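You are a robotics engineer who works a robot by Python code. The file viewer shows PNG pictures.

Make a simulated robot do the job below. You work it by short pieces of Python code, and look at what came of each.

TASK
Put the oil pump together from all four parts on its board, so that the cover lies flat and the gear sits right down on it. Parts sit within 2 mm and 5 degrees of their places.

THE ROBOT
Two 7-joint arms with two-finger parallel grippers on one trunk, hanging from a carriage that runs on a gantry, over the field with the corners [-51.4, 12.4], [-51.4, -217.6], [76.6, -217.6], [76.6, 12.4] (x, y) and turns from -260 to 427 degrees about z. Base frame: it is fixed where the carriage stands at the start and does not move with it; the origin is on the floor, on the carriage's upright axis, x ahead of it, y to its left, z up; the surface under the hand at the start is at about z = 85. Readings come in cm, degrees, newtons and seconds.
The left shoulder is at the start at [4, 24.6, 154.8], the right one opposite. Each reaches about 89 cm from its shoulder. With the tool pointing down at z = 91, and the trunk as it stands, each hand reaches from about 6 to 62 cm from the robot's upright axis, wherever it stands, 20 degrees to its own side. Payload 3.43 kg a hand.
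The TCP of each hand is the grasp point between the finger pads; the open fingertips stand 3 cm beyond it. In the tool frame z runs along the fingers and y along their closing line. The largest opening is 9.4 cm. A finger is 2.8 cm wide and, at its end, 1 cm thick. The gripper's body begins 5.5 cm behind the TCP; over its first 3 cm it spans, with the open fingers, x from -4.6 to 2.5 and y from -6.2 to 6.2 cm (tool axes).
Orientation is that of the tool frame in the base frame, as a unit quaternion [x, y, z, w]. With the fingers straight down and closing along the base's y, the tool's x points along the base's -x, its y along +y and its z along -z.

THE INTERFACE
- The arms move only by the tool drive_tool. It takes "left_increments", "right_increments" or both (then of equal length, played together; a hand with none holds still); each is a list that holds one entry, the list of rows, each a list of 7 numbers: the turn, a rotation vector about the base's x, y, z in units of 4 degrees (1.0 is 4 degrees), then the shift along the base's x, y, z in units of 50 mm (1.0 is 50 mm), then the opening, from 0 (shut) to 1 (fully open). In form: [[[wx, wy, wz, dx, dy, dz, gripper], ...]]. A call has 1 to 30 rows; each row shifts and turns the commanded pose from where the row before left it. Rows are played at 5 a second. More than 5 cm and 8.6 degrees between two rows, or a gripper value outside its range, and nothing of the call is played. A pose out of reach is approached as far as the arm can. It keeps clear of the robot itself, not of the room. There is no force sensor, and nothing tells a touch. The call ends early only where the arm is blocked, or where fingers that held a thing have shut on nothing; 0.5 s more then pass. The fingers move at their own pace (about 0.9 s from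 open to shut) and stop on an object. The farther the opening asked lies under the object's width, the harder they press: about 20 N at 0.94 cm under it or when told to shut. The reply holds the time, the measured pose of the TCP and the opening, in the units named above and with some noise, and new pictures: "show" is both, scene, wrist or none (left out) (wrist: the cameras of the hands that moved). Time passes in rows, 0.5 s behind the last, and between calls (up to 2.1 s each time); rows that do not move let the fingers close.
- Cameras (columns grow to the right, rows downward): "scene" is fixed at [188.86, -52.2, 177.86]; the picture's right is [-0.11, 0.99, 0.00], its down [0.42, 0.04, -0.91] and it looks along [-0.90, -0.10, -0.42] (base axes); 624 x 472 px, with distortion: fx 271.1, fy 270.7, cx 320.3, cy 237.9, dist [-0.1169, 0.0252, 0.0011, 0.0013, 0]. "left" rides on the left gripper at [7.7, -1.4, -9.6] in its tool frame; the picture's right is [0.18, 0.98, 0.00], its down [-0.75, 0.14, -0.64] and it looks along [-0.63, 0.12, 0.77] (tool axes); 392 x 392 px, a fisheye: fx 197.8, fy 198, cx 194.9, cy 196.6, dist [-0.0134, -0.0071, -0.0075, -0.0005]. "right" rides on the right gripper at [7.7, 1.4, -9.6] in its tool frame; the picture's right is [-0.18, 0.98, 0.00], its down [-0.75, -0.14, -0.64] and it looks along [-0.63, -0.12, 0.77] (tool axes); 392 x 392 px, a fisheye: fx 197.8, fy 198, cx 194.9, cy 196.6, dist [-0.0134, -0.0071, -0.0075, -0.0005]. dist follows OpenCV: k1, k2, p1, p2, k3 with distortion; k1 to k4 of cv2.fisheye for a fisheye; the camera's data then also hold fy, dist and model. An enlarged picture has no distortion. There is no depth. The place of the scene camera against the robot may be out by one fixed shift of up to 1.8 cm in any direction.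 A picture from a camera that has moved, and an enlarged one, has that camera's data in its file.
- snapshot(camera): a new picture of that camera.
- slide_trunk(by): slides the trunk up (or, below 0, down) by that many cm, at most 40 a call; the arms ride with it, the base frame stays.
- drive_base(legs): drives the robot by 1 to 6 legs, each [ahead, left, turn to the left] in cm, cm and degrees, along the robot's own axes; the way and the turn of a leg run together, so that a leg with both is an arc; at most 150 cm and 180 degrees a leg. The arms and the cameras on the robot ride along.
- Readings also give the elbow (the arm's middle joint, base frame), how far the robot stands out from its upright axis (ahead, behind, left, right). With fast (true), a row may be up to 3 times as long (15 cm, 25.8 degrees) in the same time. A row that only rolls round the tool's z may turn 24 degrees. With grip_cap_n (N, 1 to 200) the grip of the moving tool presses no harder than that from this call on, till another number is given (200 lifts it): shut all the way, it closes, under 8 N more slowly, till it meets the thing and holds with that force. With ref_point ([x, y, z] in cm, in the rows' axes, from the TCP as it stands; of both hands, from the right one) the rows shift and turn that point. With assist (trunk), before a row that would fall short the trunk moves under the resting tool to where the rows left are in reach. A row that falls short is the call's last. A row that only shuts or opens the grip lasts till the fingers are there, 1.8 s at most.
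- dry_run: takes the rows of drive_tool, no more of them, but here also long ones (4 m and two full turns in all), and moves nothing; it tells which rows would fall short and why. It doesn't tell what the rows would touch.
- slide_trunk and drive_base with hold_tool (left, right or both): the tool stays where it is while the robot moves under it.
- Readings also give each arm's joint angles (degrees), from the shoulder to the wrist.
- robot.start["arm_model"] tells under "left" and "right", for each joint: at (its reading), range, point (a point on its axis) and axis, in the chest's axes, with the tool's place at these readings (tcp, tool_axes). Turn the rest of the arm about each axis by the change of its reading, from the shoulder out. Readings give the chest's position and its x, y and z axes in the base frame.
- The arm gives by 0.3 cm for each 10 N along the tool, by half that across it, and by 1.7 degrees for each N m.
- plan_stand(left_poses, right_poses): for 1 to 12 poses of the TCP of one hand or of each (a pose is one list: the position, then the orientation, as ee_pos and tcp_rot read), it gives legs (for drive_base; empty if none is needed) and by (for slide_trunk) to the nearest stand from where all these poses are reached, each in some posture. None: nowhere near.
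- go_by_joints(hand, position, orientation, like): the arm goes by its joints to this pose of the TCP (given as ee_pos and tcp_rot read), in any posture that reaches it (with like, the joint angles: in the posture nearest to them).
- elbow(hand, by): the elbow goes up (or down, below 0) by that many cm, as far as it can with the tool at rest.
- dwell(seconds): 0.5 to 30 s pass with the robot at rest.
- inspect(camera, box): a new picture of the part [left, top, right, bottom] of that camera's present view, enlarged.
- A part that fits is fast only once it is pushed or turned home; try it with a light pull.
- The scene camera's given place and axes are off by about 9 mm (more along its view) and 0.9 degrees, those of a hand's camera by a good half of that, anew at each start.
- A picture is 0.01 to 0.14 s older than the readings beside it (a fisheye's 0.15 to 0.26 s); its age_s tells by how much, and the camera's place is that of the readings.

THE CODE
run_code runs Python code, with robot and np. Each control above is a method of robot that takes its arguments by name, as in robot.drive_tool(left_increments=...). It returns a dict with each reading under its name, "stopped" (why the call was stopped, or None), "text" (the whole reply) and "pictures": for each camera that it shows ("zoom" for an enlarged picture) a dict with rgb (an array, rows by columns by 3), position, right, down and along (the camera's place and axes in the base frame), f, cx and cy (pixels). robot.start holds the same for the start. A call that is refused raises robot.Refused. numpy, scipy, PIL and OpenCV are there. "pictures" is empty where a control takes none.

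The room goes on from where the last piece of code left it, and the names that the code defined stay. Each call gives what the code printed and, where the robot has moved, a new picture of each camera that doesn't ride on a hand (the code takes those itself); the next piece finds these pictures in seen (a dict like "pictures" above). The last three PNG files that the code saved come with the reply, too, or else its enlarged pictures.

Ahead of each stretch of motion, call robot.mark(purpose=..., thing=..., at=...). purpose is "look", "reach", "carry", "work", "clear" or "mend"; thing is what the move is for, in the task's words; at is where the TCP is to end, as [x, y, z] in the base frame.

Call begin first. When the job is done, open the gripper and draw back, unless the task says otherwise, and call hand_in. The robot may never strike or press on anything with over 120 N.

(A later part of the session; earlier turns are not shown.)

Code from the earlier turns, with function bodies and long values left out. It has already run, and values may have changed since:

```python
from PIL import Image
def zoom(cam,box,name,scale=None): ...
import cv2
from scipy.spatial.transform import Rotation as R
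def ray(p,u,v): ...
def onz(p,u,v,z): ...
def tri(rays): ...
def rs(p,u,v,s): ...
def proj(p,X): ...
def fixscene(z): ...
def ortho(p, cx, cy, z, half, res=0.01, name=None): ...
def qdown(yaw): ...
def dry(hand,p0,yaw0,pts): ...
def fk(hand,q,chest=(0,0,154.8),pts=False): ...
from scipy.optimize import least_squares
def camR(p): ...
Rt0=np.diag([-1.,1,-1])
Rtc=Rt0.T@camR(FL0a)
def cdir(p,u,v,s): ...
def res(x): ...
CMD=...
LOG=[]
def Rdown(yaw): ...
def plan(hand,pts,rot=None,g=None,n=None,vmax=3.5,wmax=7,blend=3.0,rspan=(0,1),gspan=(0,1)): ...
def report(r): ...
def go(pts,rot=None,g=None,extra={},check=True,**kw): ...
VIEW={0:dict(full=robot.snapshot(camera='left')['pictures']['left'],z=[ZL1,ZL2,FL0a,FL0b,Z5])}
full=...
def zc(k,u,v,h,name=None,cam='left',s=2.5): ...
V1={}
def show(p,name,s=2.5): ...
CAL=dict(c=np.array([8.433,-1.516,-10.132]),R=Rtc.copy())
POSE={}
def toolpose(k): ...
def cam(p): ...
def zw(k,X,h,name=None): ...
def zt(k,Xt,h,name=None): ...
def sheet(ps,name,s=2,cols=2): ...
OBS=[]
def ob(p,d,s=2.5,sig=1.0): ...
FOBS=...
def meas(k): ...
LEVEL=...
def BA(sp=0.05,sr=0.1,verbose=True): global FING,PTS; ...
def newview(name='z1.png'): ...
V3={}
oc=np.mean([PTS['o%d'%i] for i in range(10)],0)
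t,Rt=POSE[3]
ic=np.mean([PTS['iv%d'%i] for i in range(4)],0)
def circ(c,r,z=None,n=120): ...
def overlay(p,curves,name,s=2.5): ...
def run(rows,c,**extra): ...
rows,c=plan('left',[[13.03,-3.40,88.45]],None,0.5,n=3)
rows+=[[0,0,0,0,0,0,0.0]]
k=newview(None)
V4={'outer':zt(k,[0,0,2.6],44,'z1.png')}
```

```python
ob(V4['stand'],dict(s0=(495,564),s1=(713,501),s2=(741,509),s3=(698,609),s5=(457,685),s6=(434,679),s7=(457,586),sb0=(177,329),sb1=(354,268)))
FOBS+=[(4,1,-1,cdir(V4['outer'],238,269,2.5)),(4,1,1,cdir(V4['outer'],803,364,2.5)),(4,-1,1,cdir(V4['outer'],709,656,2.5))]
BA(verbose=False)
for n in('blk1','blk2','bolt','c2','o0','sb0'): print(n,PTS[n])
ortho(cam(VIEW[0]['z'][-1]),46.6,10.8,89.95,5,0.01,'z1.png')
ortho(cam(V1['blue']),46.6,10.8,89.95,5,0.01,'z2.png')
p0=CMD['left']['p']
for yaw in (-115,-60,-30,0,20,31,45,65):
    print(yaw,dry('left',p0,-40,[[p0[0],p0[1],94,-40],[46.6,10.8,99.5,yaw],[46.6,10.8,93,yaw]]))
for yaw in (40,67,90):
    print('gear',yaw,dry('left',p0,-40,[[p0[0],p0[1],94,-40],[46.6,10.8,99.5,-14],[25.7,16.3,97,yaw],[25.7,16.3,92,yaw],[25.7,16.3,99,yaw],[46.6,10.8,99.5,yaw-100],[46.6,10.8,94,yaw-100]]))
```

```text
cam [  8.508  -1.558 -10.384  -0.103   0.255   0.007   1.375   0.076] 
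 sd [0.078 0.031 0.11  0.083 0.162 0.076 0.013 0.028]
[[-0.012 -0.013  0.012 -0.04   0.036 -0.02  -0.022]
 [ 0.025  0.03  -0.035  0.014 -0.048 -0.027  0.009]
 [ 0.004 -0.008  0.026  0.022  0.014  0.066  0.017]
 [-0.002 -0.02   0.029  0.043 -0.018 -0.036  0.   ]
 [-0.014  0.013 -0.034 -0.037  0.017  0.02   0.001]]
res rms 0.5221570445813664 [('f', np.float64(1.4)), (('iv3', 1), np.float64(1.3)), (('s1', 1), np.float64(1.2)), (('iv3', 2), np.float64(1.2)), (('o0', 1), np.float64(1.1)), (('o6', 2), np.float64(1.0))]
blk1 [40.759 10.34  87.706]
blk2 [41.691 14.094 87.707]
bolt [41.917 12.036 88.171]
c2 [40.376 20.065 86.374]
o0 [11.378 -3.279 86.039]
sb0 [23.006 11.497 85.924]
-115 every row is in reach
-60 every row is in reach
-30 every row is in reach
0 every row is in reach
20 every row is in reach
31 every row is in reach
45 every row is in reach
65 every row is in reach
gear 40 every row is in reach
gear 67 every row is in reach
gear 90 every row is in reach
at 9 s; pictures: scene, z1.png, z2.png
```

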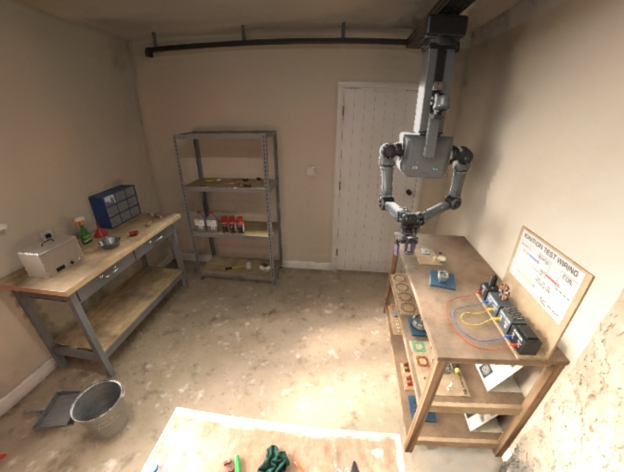

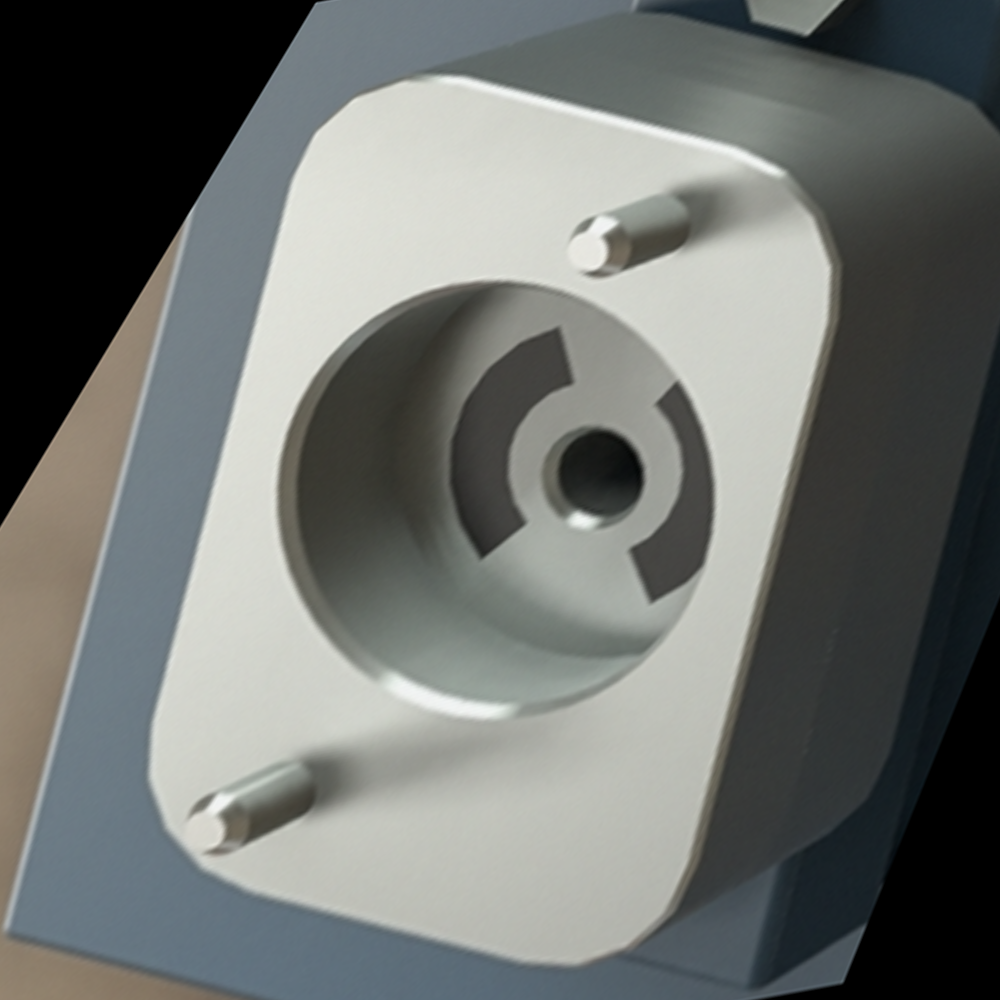

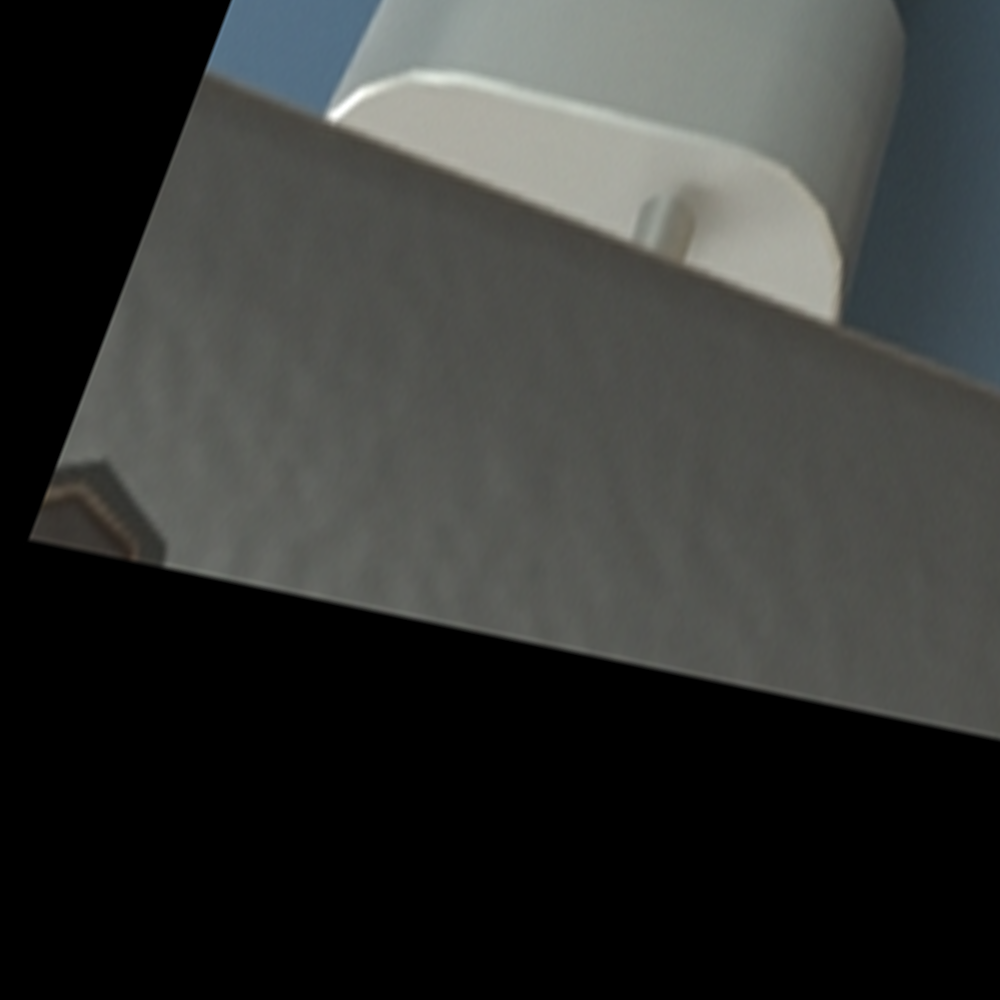

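```python
robot.mark(purpose='carry',thing='outer rotor into the pump body',at=[46.6,10.8,93.1])
p0=CMD['left']['p']
r=go([[p0[0],p0[1],95],[46.6,10.8,99.8]],-31,None,rspan=(0.15,1),blend=4)
k=newview()
V5={'outer':zt(k,[0,0,2.6],44,'z2.png')}
V5['outer2']=zt(k,[0,0,2.6],32)
V5['pocket']=zw(k,[46.0,11.0,90],32,'z3.png')
V5['blk']=zw(k,[42,12,88],32)
V5['c2']=zw(k,PTS['c2'],22)
V5['c1']=zw(k,[36.8,5.6,86.3],18)
```

```text
# 5 t 13.3 stopped None 
 cmd [46.6 10.8 99.8] ee [46.69, 10.9, 99.82] fk [46.627 10.82  99.679] rot err [-0.166  0.057  0.111] w 3.98 q [9.1, -3.4, -19.1, 80.1, 9.8, -89.8, -21.3]
at 13 s; pictures: scene, z1.png, z2.png, z3.png
```

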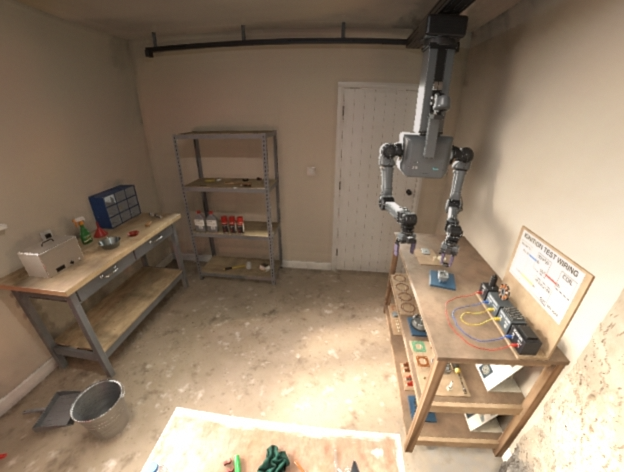

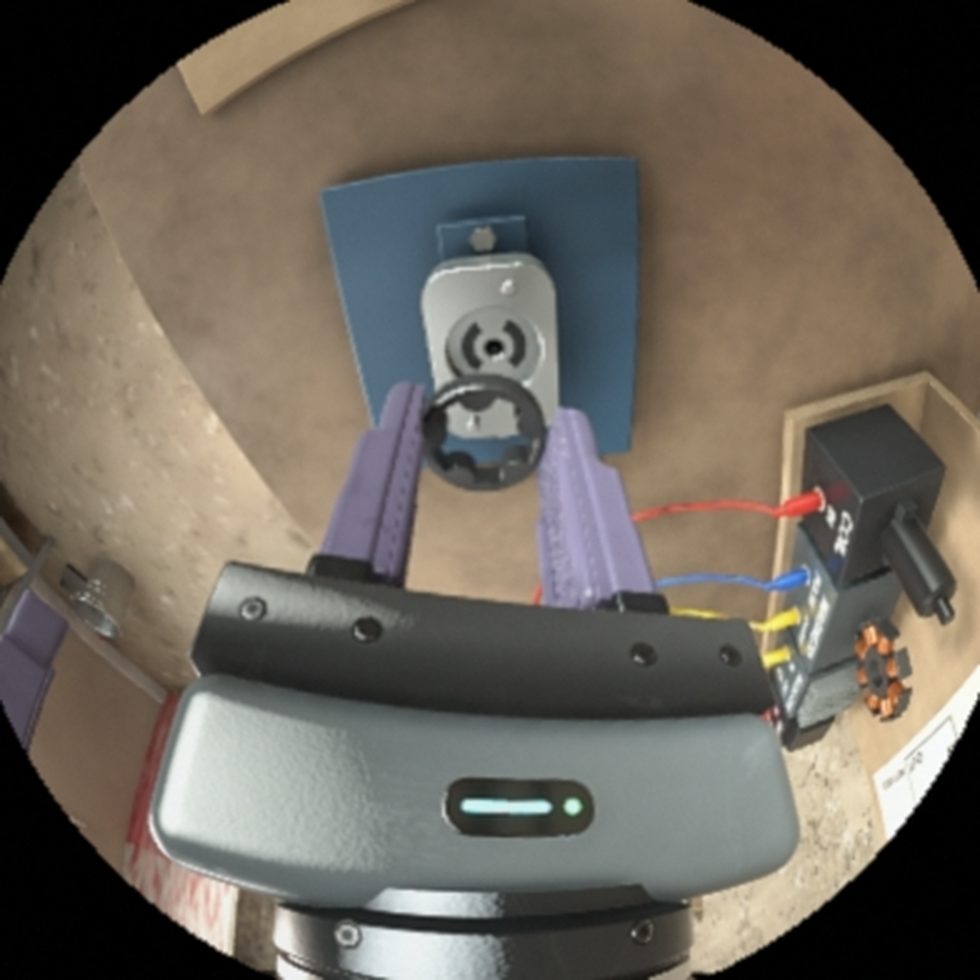

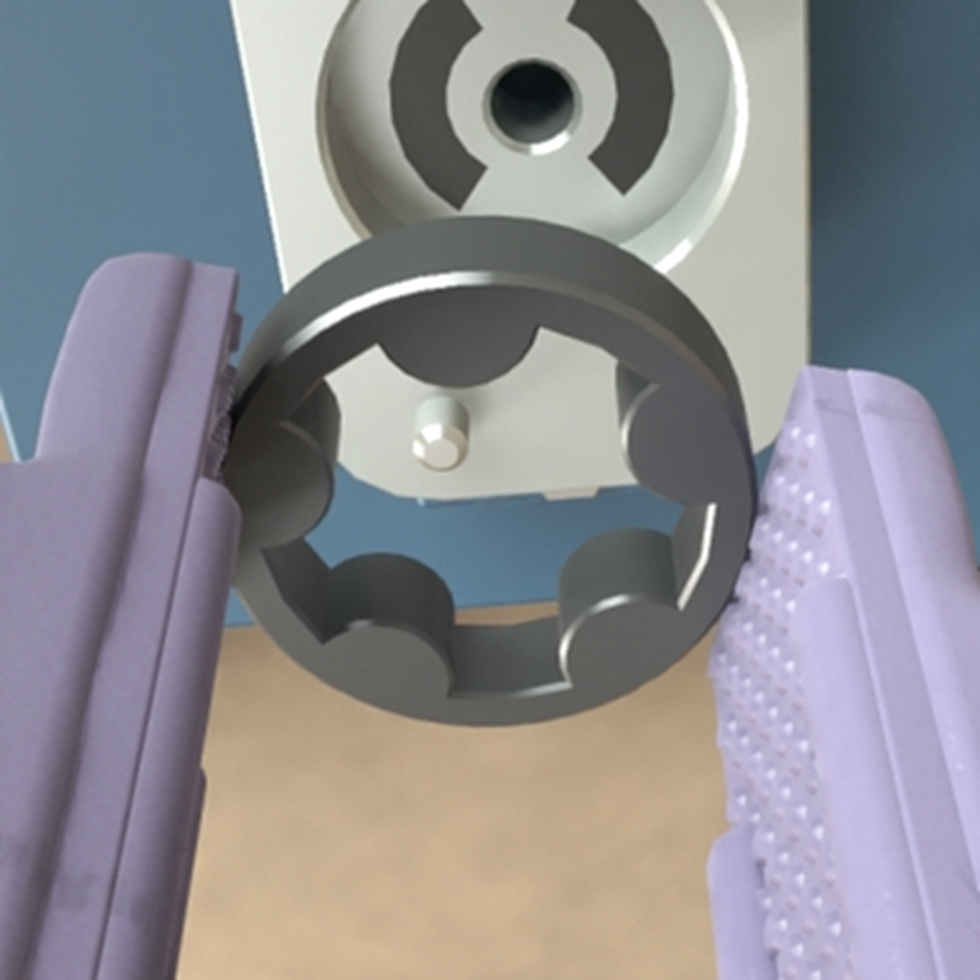

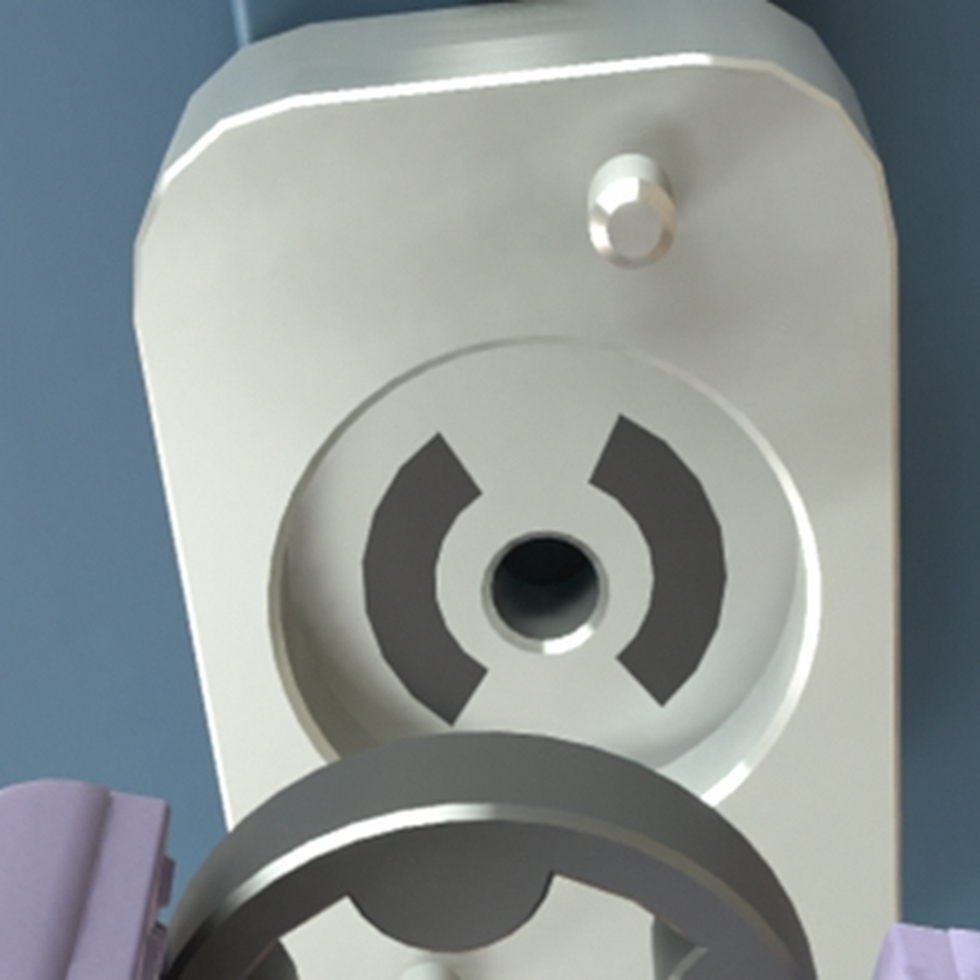

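```python
V5['b4']=zc(5,82,44,12)
V5['pin2']=zw(5,[49.5,8.7,90.3],32)
show(V5['blk'],'z1.png');show(VIEW[0]['z'][-1],'z2.png');sheet([V5['c1'],V5['c2']],'z3.png',2)
```

```text
at 13 s; pictures: z1.png, z2.png, z3.png
```

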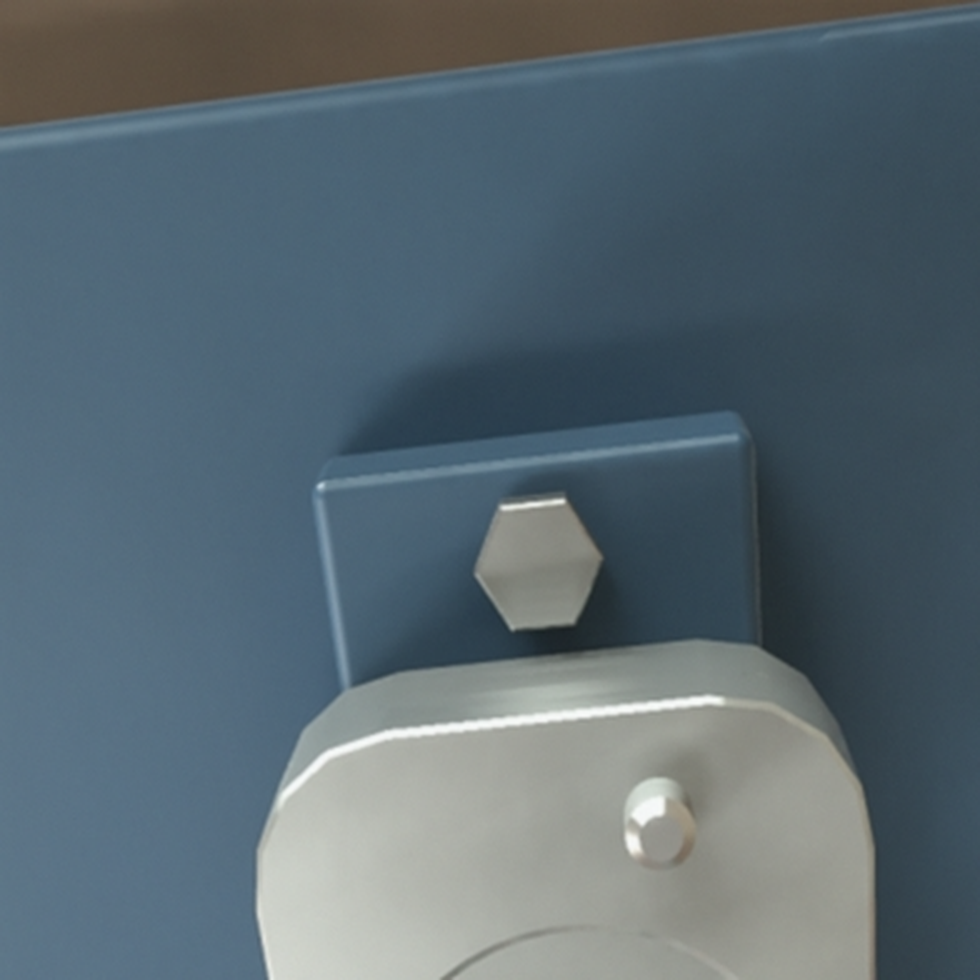

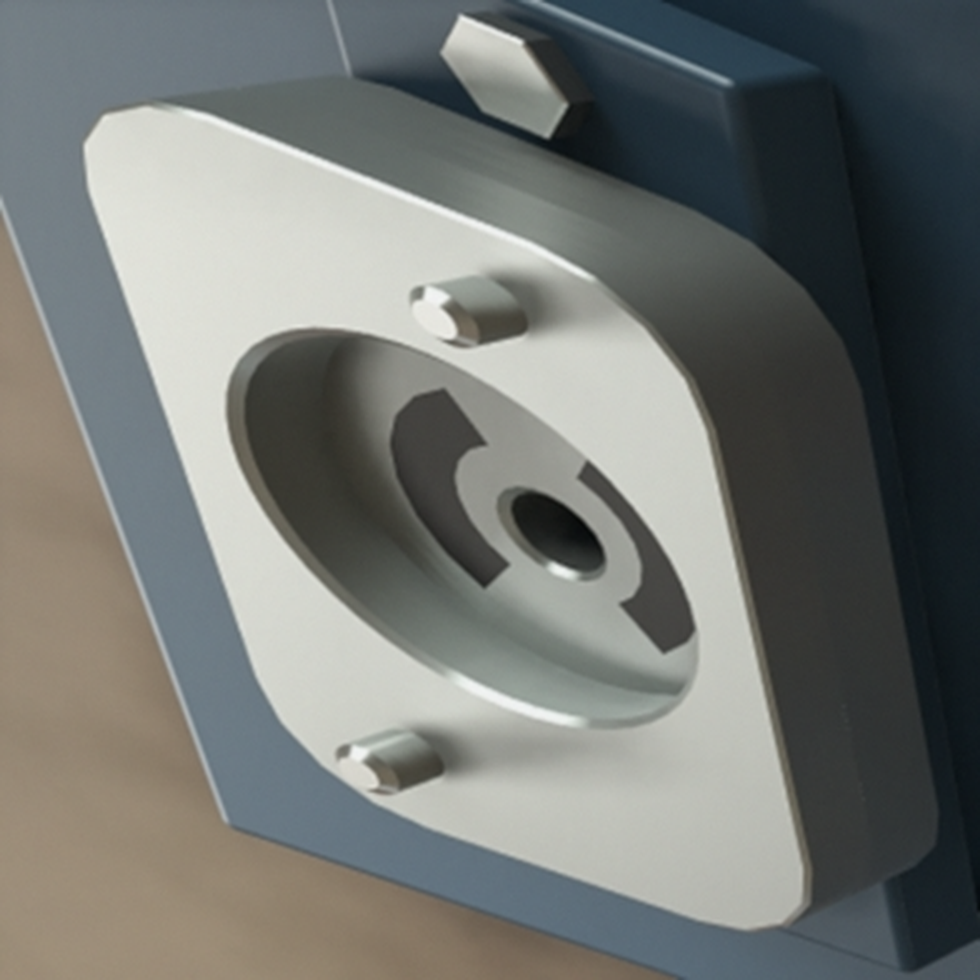

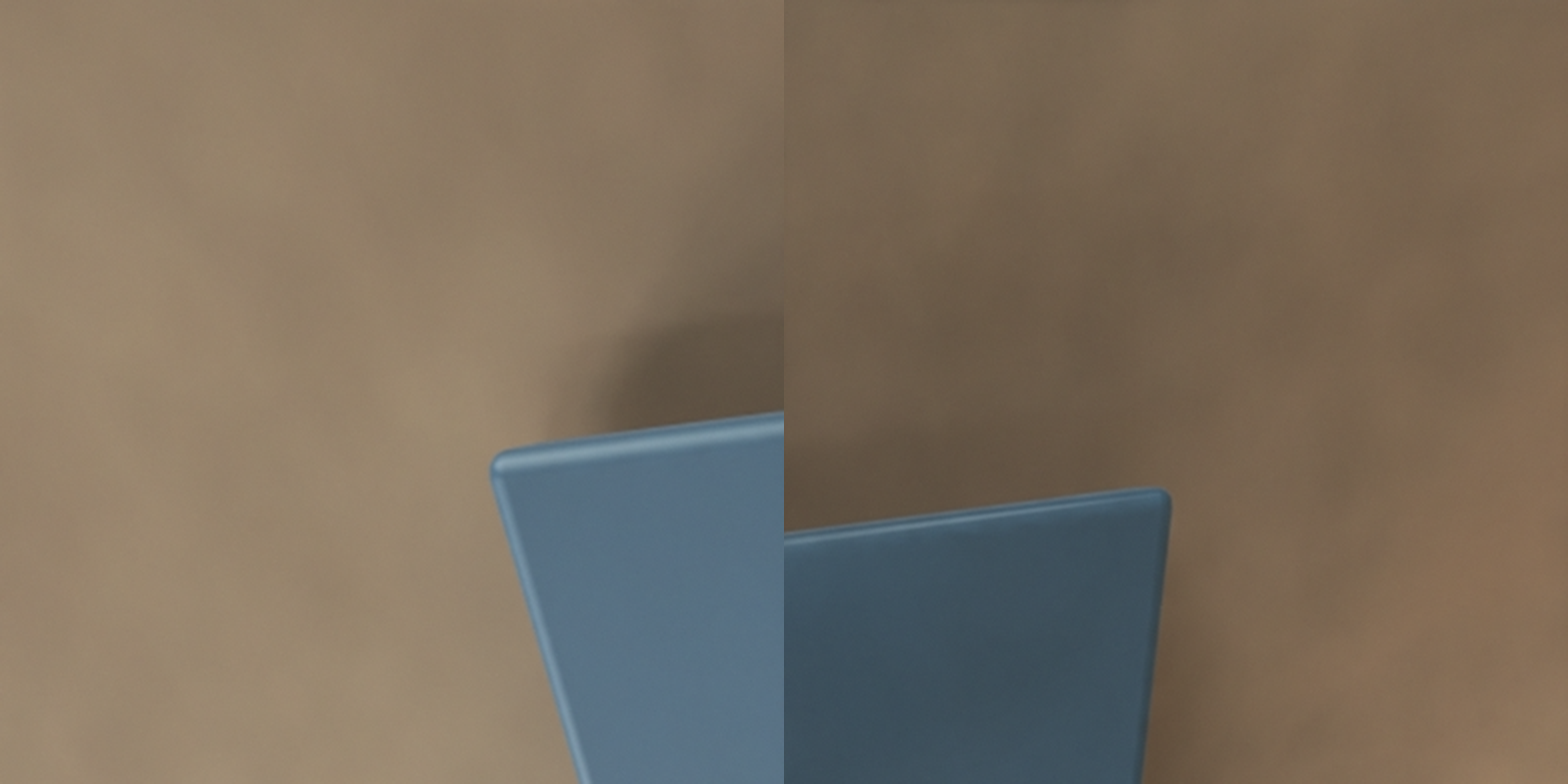

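```python
Z0=VIEW[0]['z'][-1]
ob(Z0,dict(p0=(445,387),p1=(488,445),p2=(510,566),p3=(486,590),p4=(577,478),p5=(620,604),p6=(665,654),pin1=(435,320),pin2=(358,774),bolt=(505,77)))
ob(V5['pocket'],dict(p0=(440,432),p1=(482,493),p2=(488,671),p3=(452,726),p4=(589,482),p5=(616,659),p6=(663,707),pin1=(632,229)))
ob(V5['outer'],dict(pin2=(439,453)))
ob(V5['blk'],dict(bolt=(539,567)));ob(V5['blk'],dict(blk1=(321,488),blk2=(744,438)),sig=2)
ob(V5['c2'],dict(c2=(1166-784,496)),2,3)
LEVEL+=[['p%d'%i for i in range(7)],['pin1','pin2']]
BA(verbose=False)
for n in ['p%d'%i for i in range(7)]+['pin1','pin2','bolt','o0']: print(n,PTS[n])
from scipy.ndimage import map_coordinates,gaussian_filter1d
def edges(p,C,w=4,closed=True,pol=0,T=None):
    uv=proj(p,C)
    if T is not None: t=proj(p,C+1e-3*T)-uv
    else: t=(np.roll(uv,-1,0)-np.roll(uv,1,0)) if closed else np.gradient(uv,axis=0)
    t/=np.linalg.norm(t,axis=1)[:,None];n=np.stack([t[:,1],-t[:,0]],1)
    s=np.arange(-w-2,w+2.01,0.1);G=0;im=p['rgb'].astype(float);gs=[]
    for ch in range(3):
        pr=0
        for a in(-1,0,1):
            q=uv[:,None]+n[:,None]*s[None,:,None]+a*t[:,None]
            pr=pr+map_coordinates(im[...,ch],[q[...,1],q[...,0]],order=3,mode='nearest')/3
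        gs.append(gaussian_filter1d(pr,4,axis=1,order=1)*10)
    G=np.sqrt(sum(g*g for g in gs)/3) if pol==0 else np.maximum(pol*sum(gs)/3,0)
    G[:,np.abs(s)>w]=0;j=G.argmax(1)
    ok=(np.abs(s[j])<w-0.15)&(uv>3).all(1)&(uv<np.array(im.shape[1::-1])-4).all(1)
    return uv+n*s[j][:,None],n,G.max(1)*ok
ims=[ortho(cam(p),46.6,10.8,90.0,2.75,0.007) for p in (Z0,V5['pocket'])]
Image.fromarray(np.hstack(ims)).save('z1.png');print(ims[0].shape)
```

```text
cam [  8.473  -1.566 -10.298  -0.123   0.182  -0.075   1.367   0.058] 
 sd [0.08  0.03  0.111 0.081 0.15  0.072 0.013 0.028]
[[ 0.005  0.017  0.006  0.024  0.004 -0.004 -0.038]
 [ 0.055  0.13   0.001  0.026 -0.043  0.007  0.004]
 [ 0.03   0.026  0.028  0.034 -0.012  0.09   0.02 ]
 [ 0.015 -0.037  0.005  0.026 -0.005 -0.043  0.   ]
 [-0.009 -0.007 -0.056 -0.056  0.029  0.001  0.011]
 [-0.185 -0.134  0.009 -0.077  0.079  0.061 -0.   ]]
res rms 0.5178925869883204 [('f', np.float64(1.9)), (('iv3', 1), np.float64(1.3)), (('o0', 1), np.float64(1.2)), (('s1', 1), np.float64(1.2)), (('c2', 0), np.float64(1.2)), (('iv3', 2), np.float64(1.2))]
p0 [45.394 10.571 88.944]
p1 [45.974 10.713 88.944]
p2 [47.421 10.227 88.945]
p3 [47.785  9.765 88.942]
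p4 [46.184 11.551 88.944]
p5 [47.687 11.274 88.942]
p6 [48.235 11.511 88.942]
pin1 [43.973 12.588 90.634]
pin2 [49.617  8.856 90.634]
bolt [42.1   12.147 88.087]
o0 [11.482 -3.354 85.838]
(786, 786, 3)
at 13 s; pictures: z1.png
```

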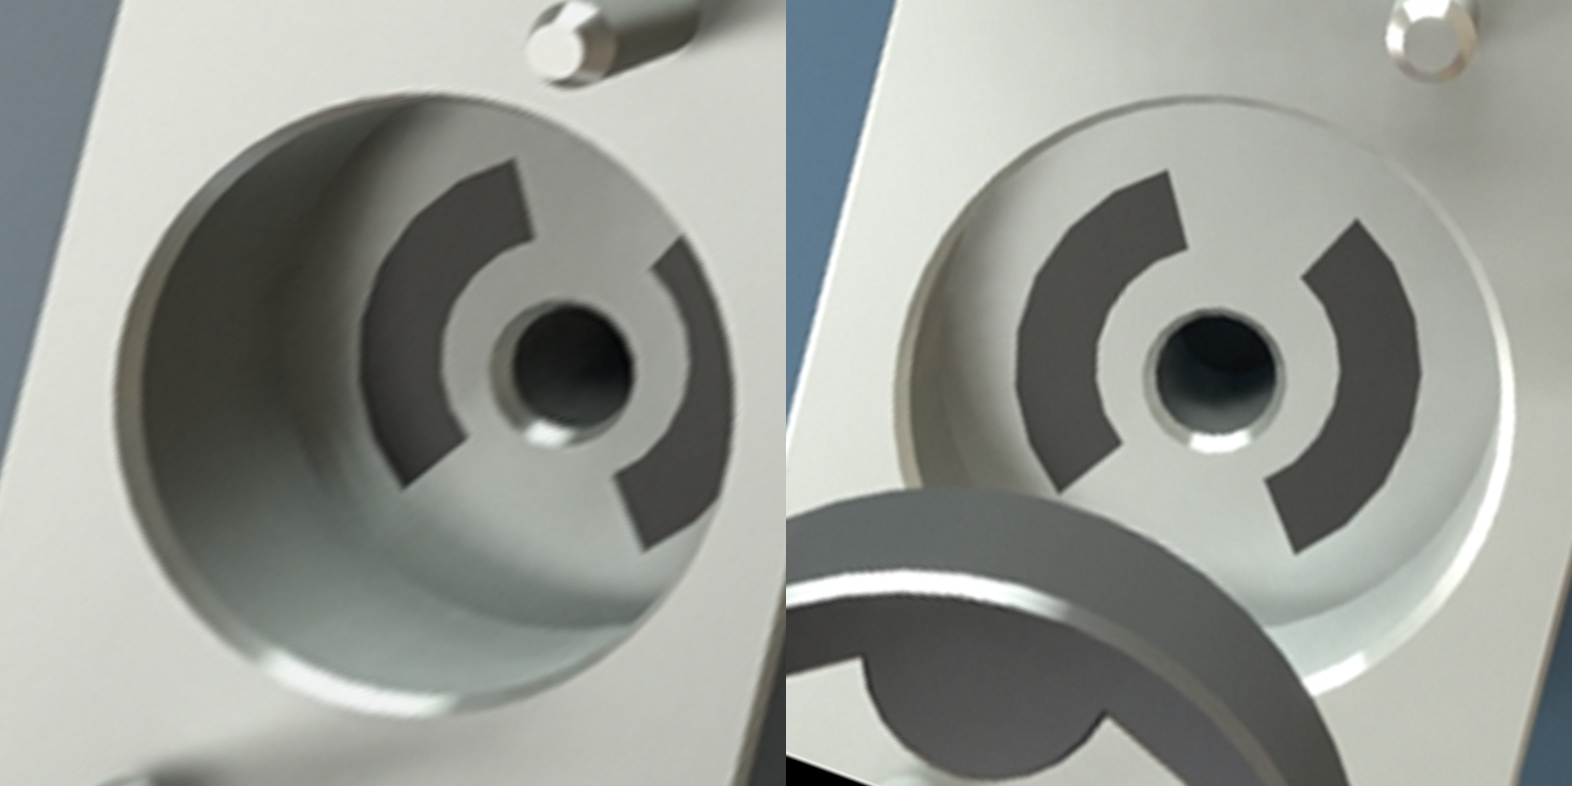

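```python
a=V5['pocket']
u,v=(-(a['cx']-195.5)/a['f']),(-(a['cy']-195.5)/a['f'])
b=zw(5,[46.1,11.1,90],32)
print(a['age_s'],b['age_s'],a['position'],b['position'])
ia=ortho(cam(a),45.5,11.2,89.0,2.2,0.01);ib=ortho(cam(b),45.5,11.2,89.0,2.2,0.01)
g=lambda x:cv2.cvtColor(x,cv2.COLOR_RGB2GRAY).astype(np.float32)
print(cv2.findTransformECC(g(ia),g(ib),np.eye(2,3,dtype=np.float32),cv2.MOTION_TRANSLATION))
for k in range(6):
    m=meas(k)
    print(k,*[m[n][0]-m['cmd'][0] for n in ('fk','ee','cam')],'|',*[R.from_matrix(m[n][1]@m['cmd'][1].T).as_rotvec(degrees=True) for n in ('fk','ee','cam')],LOG[k]['r']['chest position'])
```

```text
0.237 0.237 [ 39.4   13.65 109.47] [ 39.4   13.65 109.47]
(0.995054614165708, array([[1.   , 0.   , 0.338],
       [0.   , 1.   , 0.446]], dtype=float32))
0 [0.008 0.005 0.05 ] [ 0.11 -0.2  -0.12] [0.04 0.04 0.02] | [ 0.004 -0.056 -0.005] [0.    0.    0.115] [0. 0. 0.] [-0.04, -0.03, 154.83]
1 [-0.031  0.043 -0.042] [-0.03  0.08 -0.14] [ 0.027  0.026 -0.045] | [0.107 0.092 0.194] [ 0.112 -0.022 -0.013] [0.137 0.006 0.143] [-0.04, -0.03, 154.83]
2 [0.092 0.074 0.048] [0.13 0.13 0.1 ] [0.163 0.092 0.068] | [ 0.14  -0.077 -0.032] [ 0.108 -0.039  0.122] [ 0.032 -0.166 -0.049] [-0.04, -0.03, 154.83]
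3 [0.051 0.019 0.054] [0.036 0.198 0.06 ] [0.16  0.131 0.224] | [ 0.049 -0.066  0.038] [ 0.108 -0.039  0.122] [ 0.068 -0.077 -0.102] [-0.04, -0.03, 154.87]
4 [0.05  0.005 0.051] [-0.06  0.02 -0.03] [ 0.057 -0.183  0.105] | [ 0.044 -0.113  0.069] [ 0.108 -0.039  0.122] [ 0.056 -0.155  0.037] [-0.04, -0.03, 154.87]
5 [ 0.027  0.02  -0.121] [0.09 0.1  0.02] [0.134 0.064 0.086] | [-0.166  0.057  0.111] [-0.11   0.031  0.148] [-0.17  -0.06   0.061] [-0.04, -0.03, 154.87]
at 13 s; pictures: 129_zoom.png
```

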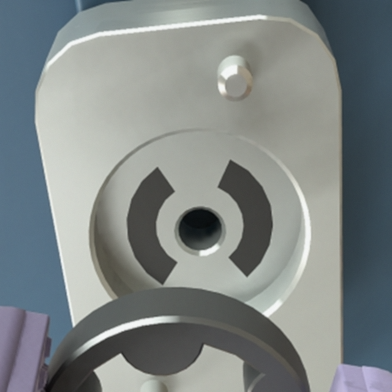

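```python
def lastfrac(n): return 3/n**2-2/n**3
LAG={}
LAG[1]=np.r_[LOG[1]['cmd']['p']-LOG[0]['cmd']['p'],0,0,-22]*lastfrac(14)
LAG[2]=np.r_[LOG[2]['cmd']['p']-LOG[1]['cmd']['p'],0,0,-18]*lastfrac(8)
LAG[3]=np.r_[0,0,-13,0,0,0]*lastfrac(8)
d=np.array([33.57,14.2,4.8]);LAG[5]=np.r_[d/np.linalg.norm(d)*42,0,0,9/.85]*lastfrac(18)
def BA(sp=0.04,sr=0.08,verbose=True):
    global PTS,FING
    names=sorted({o[0] for o in OBS});ks=sorted({o[1] for o in OBS}|{f[0] for f in FOBS});NK=8*len(ks)
    pri={k:fk('left',LOG[k]['r']['left_joint angles']) for k in ks}
    X0=[PTS[n] if n in PTS else tri([(pri[k][0]+pri[k][1]@CAL['c'],pri[k][1]@CAL['R']@d) for m,k,d,s in OBS if m==n])[0] for n in names]
    x0=np.r_[CAL['c'],0,0,0,1.38,0.08,np.zeros(NK),np.ravel(X0)]
    LG=np.array([LAG.get(k,np.zeros(6)) for k in ks]);P0=np.array([pri[k][0] for k in ks]);R0=np.array([pri[k][1] for k in ks])
    oi=np.array([names.index(o[0]) for o in OBS]);ok=np.array([ks.index(o[1]) for o in OBS]);od=np.array([o[2] for o in OBS]);osg=np.array([o[3] for o in OBS])
    LV=[[names.index(n) for n in g] for g in LEVEL]
    def unpack(x):
        c=x[:3];Rc=R.from_rotvec(x[3:6],degrees=True).as_matrix()@Rtc;D=x[8:8+NK].reshape(-1,8)
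        E=D[:,:6]-LG*(0.4+D[:,7:8])
        return c,Rc,D,P0+E[:,:3],R.from_rotvec(E[:,3:],degrees=True).as_matrix()@R0,x[8+NK:].reshape(-1,3)
    def f(x):
        c,Rc,D,Pp,Rr,X=unpack(x)
        v=(np.einsum('nji,nj->ni',Rr[ok],X[oi]-Pp[ok])-c)@Rc
        o=list(((v/np.linalg.norm(v,axis=1)[:,None]-od)/osg[:,None]).ravel())
        for k,sx,sy,d in FOBS:
            w=LOG[k]['r']['left_width']+D[ks.index(k),6]
            v=Rc.T@(np.array([sx*x[6],sy*(w/2+x[7]),3])-c);o+=list((v/np.linalg.norm(v)-d)/0.001)
        o+=list((D[:,:3]/sp).ravel())+list((D[:,3:6]/sr).ravel())+list(D[:,6]/0.04)+list(D[:,7]/0.3)
        o+=list((c-[7.7,-1.4,-9.6])/0.6)+list(x[3:6]/0.5)+[(x[6]-1.39)/0.03,(x[7]-0.06)/0.05]
        for g in LV:
            z=X[g,2];o+=list((z-z.mean())/0.02)
        return np.array(o)
    s=least_squares(f,x0,loss='soft_l1',f_scale=2)
    c,Rc,D,Pp,Rr,X=unpack(s.x);sd=np.sqrt(np.diag(np.linalg.inv(s.jac.T@s.jac)))
    print('cam',s.x[:8],'\n sd',sd[:8]);print(np.c_[ks,D])
    rr=np.linalg.norm(s.fun[:3*(len(OBS)+len(FOBS))].reshape(-1,3),axis=1);print('res rms',np.sqrt((rr**2).mean()),[(OBS[i][:2] if i<len(OBS) else 'f',float(round(rr[i],1))) for i in np.argsort(-rr)[:6]])
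    CAL['c']=c;CAL['R']=Rc;POSE.update({k:(Pp[i],Rr[i]) for i,k in enumerate(ks)});PTS=dict(zip(names,X));FING=s.x[6:8]
BA()
for n in ['p0','pin1','pin2','bolt','o0','sb0']: print(n,PTS[n])
def fitcircle(ps,c,r,fixz=False,fixr=False,w=(5,2.5,1.5),thr=4,arcs=None,pol=0,verbose=True):
    x=np.r_[c,r].astype(float)
    for wi in w:
        E=[]
        for i,p in enumerate(ps):
            q,n,g=edges(p,circ(x[:3],x[3]),wi,pol=pol);m=g>thr
            if arcs and arcs[i] is not None:
                ang=np.arange(120)*3;m&=np.any([((ang-a0)%360)<=(a1-a0) for a0,a1 in arcs[i]],0)
            E.append((q,n,m))
        def f(y): return np.r_[np.concatenate([((proj(p,circ(y[:3],y[3]))-q)*n).sum(1)[m] for p,(q,n,m) in zip(ps,E)]),(y[2]-c[2])*(1e5 if fixz else 0),(y[3]-r)*(1e5 if fixr else 0)]
        s=least_squares(f,x,loss='cauchy',f_scale=0.3);x=s.x
    if verbose: print('circle',x,'n',len(s.fun),'med',np.median(np.abs(s.fun)))
    return x
pk=fitcircle([cam(Z0),cam(V5['pocket'])],PTS['pin1']+[46.68-43.973,11.0-12.588,-0.65],2.18,arcs=[None,[(25,290)]])
sheet([overlay(cam(p),[circ(pk[:3],pk[3])],None) for p in (Z0,V5['pocket'])],'z1.png')
```

```text
cam [  8.516  -1.561 -10.336  -0.114   0.135  -0.018   1.374   0.069] 
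 sd [0.076 0.028 0.109 0.074 0.142 0.066 0.013 0.028]
[[ 0.     0.008  0.001 -0.01   0.034 -0.001 -0.    -0.028  0.   ]
 [ 1.    -0.004  0.026 -0.026  0.015  0.001 -0.063  0.007  0.03 ]
 [ 2.    -0.003 -0.026  0.038 -0.001  0.006  0.026  0.018 -0.248]
 [ 3.     0.023 -0.008 -0.008 -0.001  0.008 -0.001 -0.    -0.27 ]
 [ 4.    -0.012  0.02  -0.018 -0.023  0.008  0.026  0.005  0.   ]
 [ 5.    -0.011 -0.013  0.028 -0.014  0.013  0.029  0.     0.224]]
res rms 0.5186796720989072 [('f', 1.5), (('c2', 0), 1.4), (('iv3', 1), 1.3), (('o0', 1), 1.2), (('s1', 1), 1.2), (('iv3', 2), 1.2)]
p0 [45.315 10.636 89.06 ]
pin1 [43.901 12.647 90.743]
pin2 [49.521  8.915 90.743]
bolt [42.037 12.22  88.22 ]
o0 [11.479 -3.323 85.905]
sb0 [23.151 11.581 85.819]
circle [46.624 11.027 90.066  2.173] n 205 med 0.1013186103717374
at 13 s; pictures: z1.png
```

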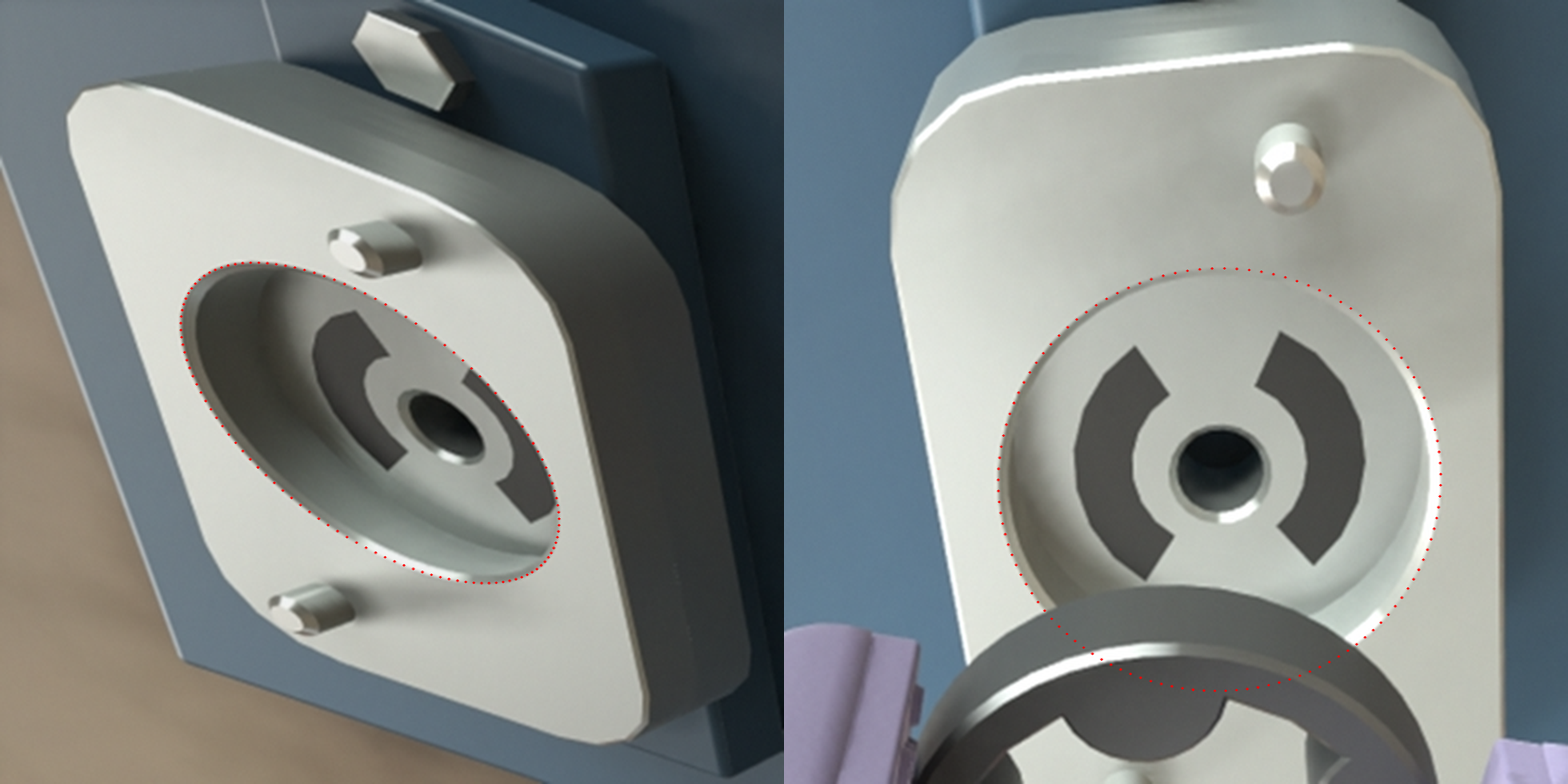

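```python
def tcam(p):
    # camera in a hand frame: origin TCP, axes as base at yaw 0 (z up)
    q=dict(p);M=Rt0@CAL['R'];q.update(position=Rt0@CAL['c'],right=M[:,0],down=M[:,1],along=M[:,2]);return q
def pnp(p,M,uv,x0,s=2.5,tilt=1.0):
    uv=(np.array(uv,float)+.5)/s-.5
    f=lambda x:np.r_[(proj(p,R.from_rotvec([x[3],x[4],0],degrees=True).apply(R.from_euler('z',x[5],degrees=True).apply(M))+x[:3])-uv).ravel(),x[3:5]*0.4/tilt]
    so=least_squares(f,x0);print('pnp',so.x,'rms',np.sqrt((so.fun**2).mean()).round(2));return so.x
OM=np.array([PTS['o%d'%i] for i in range(10)]);OM-=OM.mean(0);OM[:,2]=0
print(np.linalg.norm(OM,axis=1).mean())
ringh=pnp(tcam(V4['outer']),OM,[(382,341),(537,322),(659,383),(716,502),(682,609),(572,687),(448,698),(323,646),(261,549),(284,423)],[0,0,-2.5,0,0,40])
def go(pts,rot=None,g=None,extra={},check=True,still=1,pre=[],post=[],**kw):
    rows,c=plan('left',pts,rot,g,**kw)
    rows=pre+rows+[[0,0,0,0,0,0,c['g']]]*still+post
    c['g']=rows[-1][6]
    if check:
        t=robot.dry_run(left_increments=[rows])['text']
        if 'every row is in reach' not in t: print('NOT RUN',t);return None
    r=run(rows,c,**extra)
    LAG[len(LOG)-1]=np.r_[np.array(rows[-1][3:6])*5,np.array(rows[-1][:3])*4]
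    return r
off=R.from_euler('z',-31,degrees=True).apply(ringh[:3])
tg=pk[:3]+[0,0,1.0+0.55]-off;print(tg)
r=go([tg],n=6,still=2)
k=newview(None)
V6={'outer':zt(k,[0,0,2.6],44,'z1.png')}
V6['pocket']=zw(k,[44.6,11.6,90],42,'z2.png')
V6['blk']=zw(k,[42,12,88],32,'z3.png')
V6['outer2']=zt(k,[0,0,2.6],32)
```

```text
1.7120080103317104
pnp [ 0.168 -0.003 -2.631 -0.743 -0.835 39.67 ] rms 0.35
[46.481 11.116 94.247]
# 6 t 15.0 stopped None 
 cmd [46.481 11.116 94.247] ee [46.67, 11.17, 94.11] fk [46.51  11.15  93.967] rot err [-0.139  0.095 -0.003] w 3.98 q [10.2, -4.8, -16.9, 69.1, 8.3, -80.2, -21.7]
at 15 s; pictures: scene, z1.png, z2.png, z3.png
```

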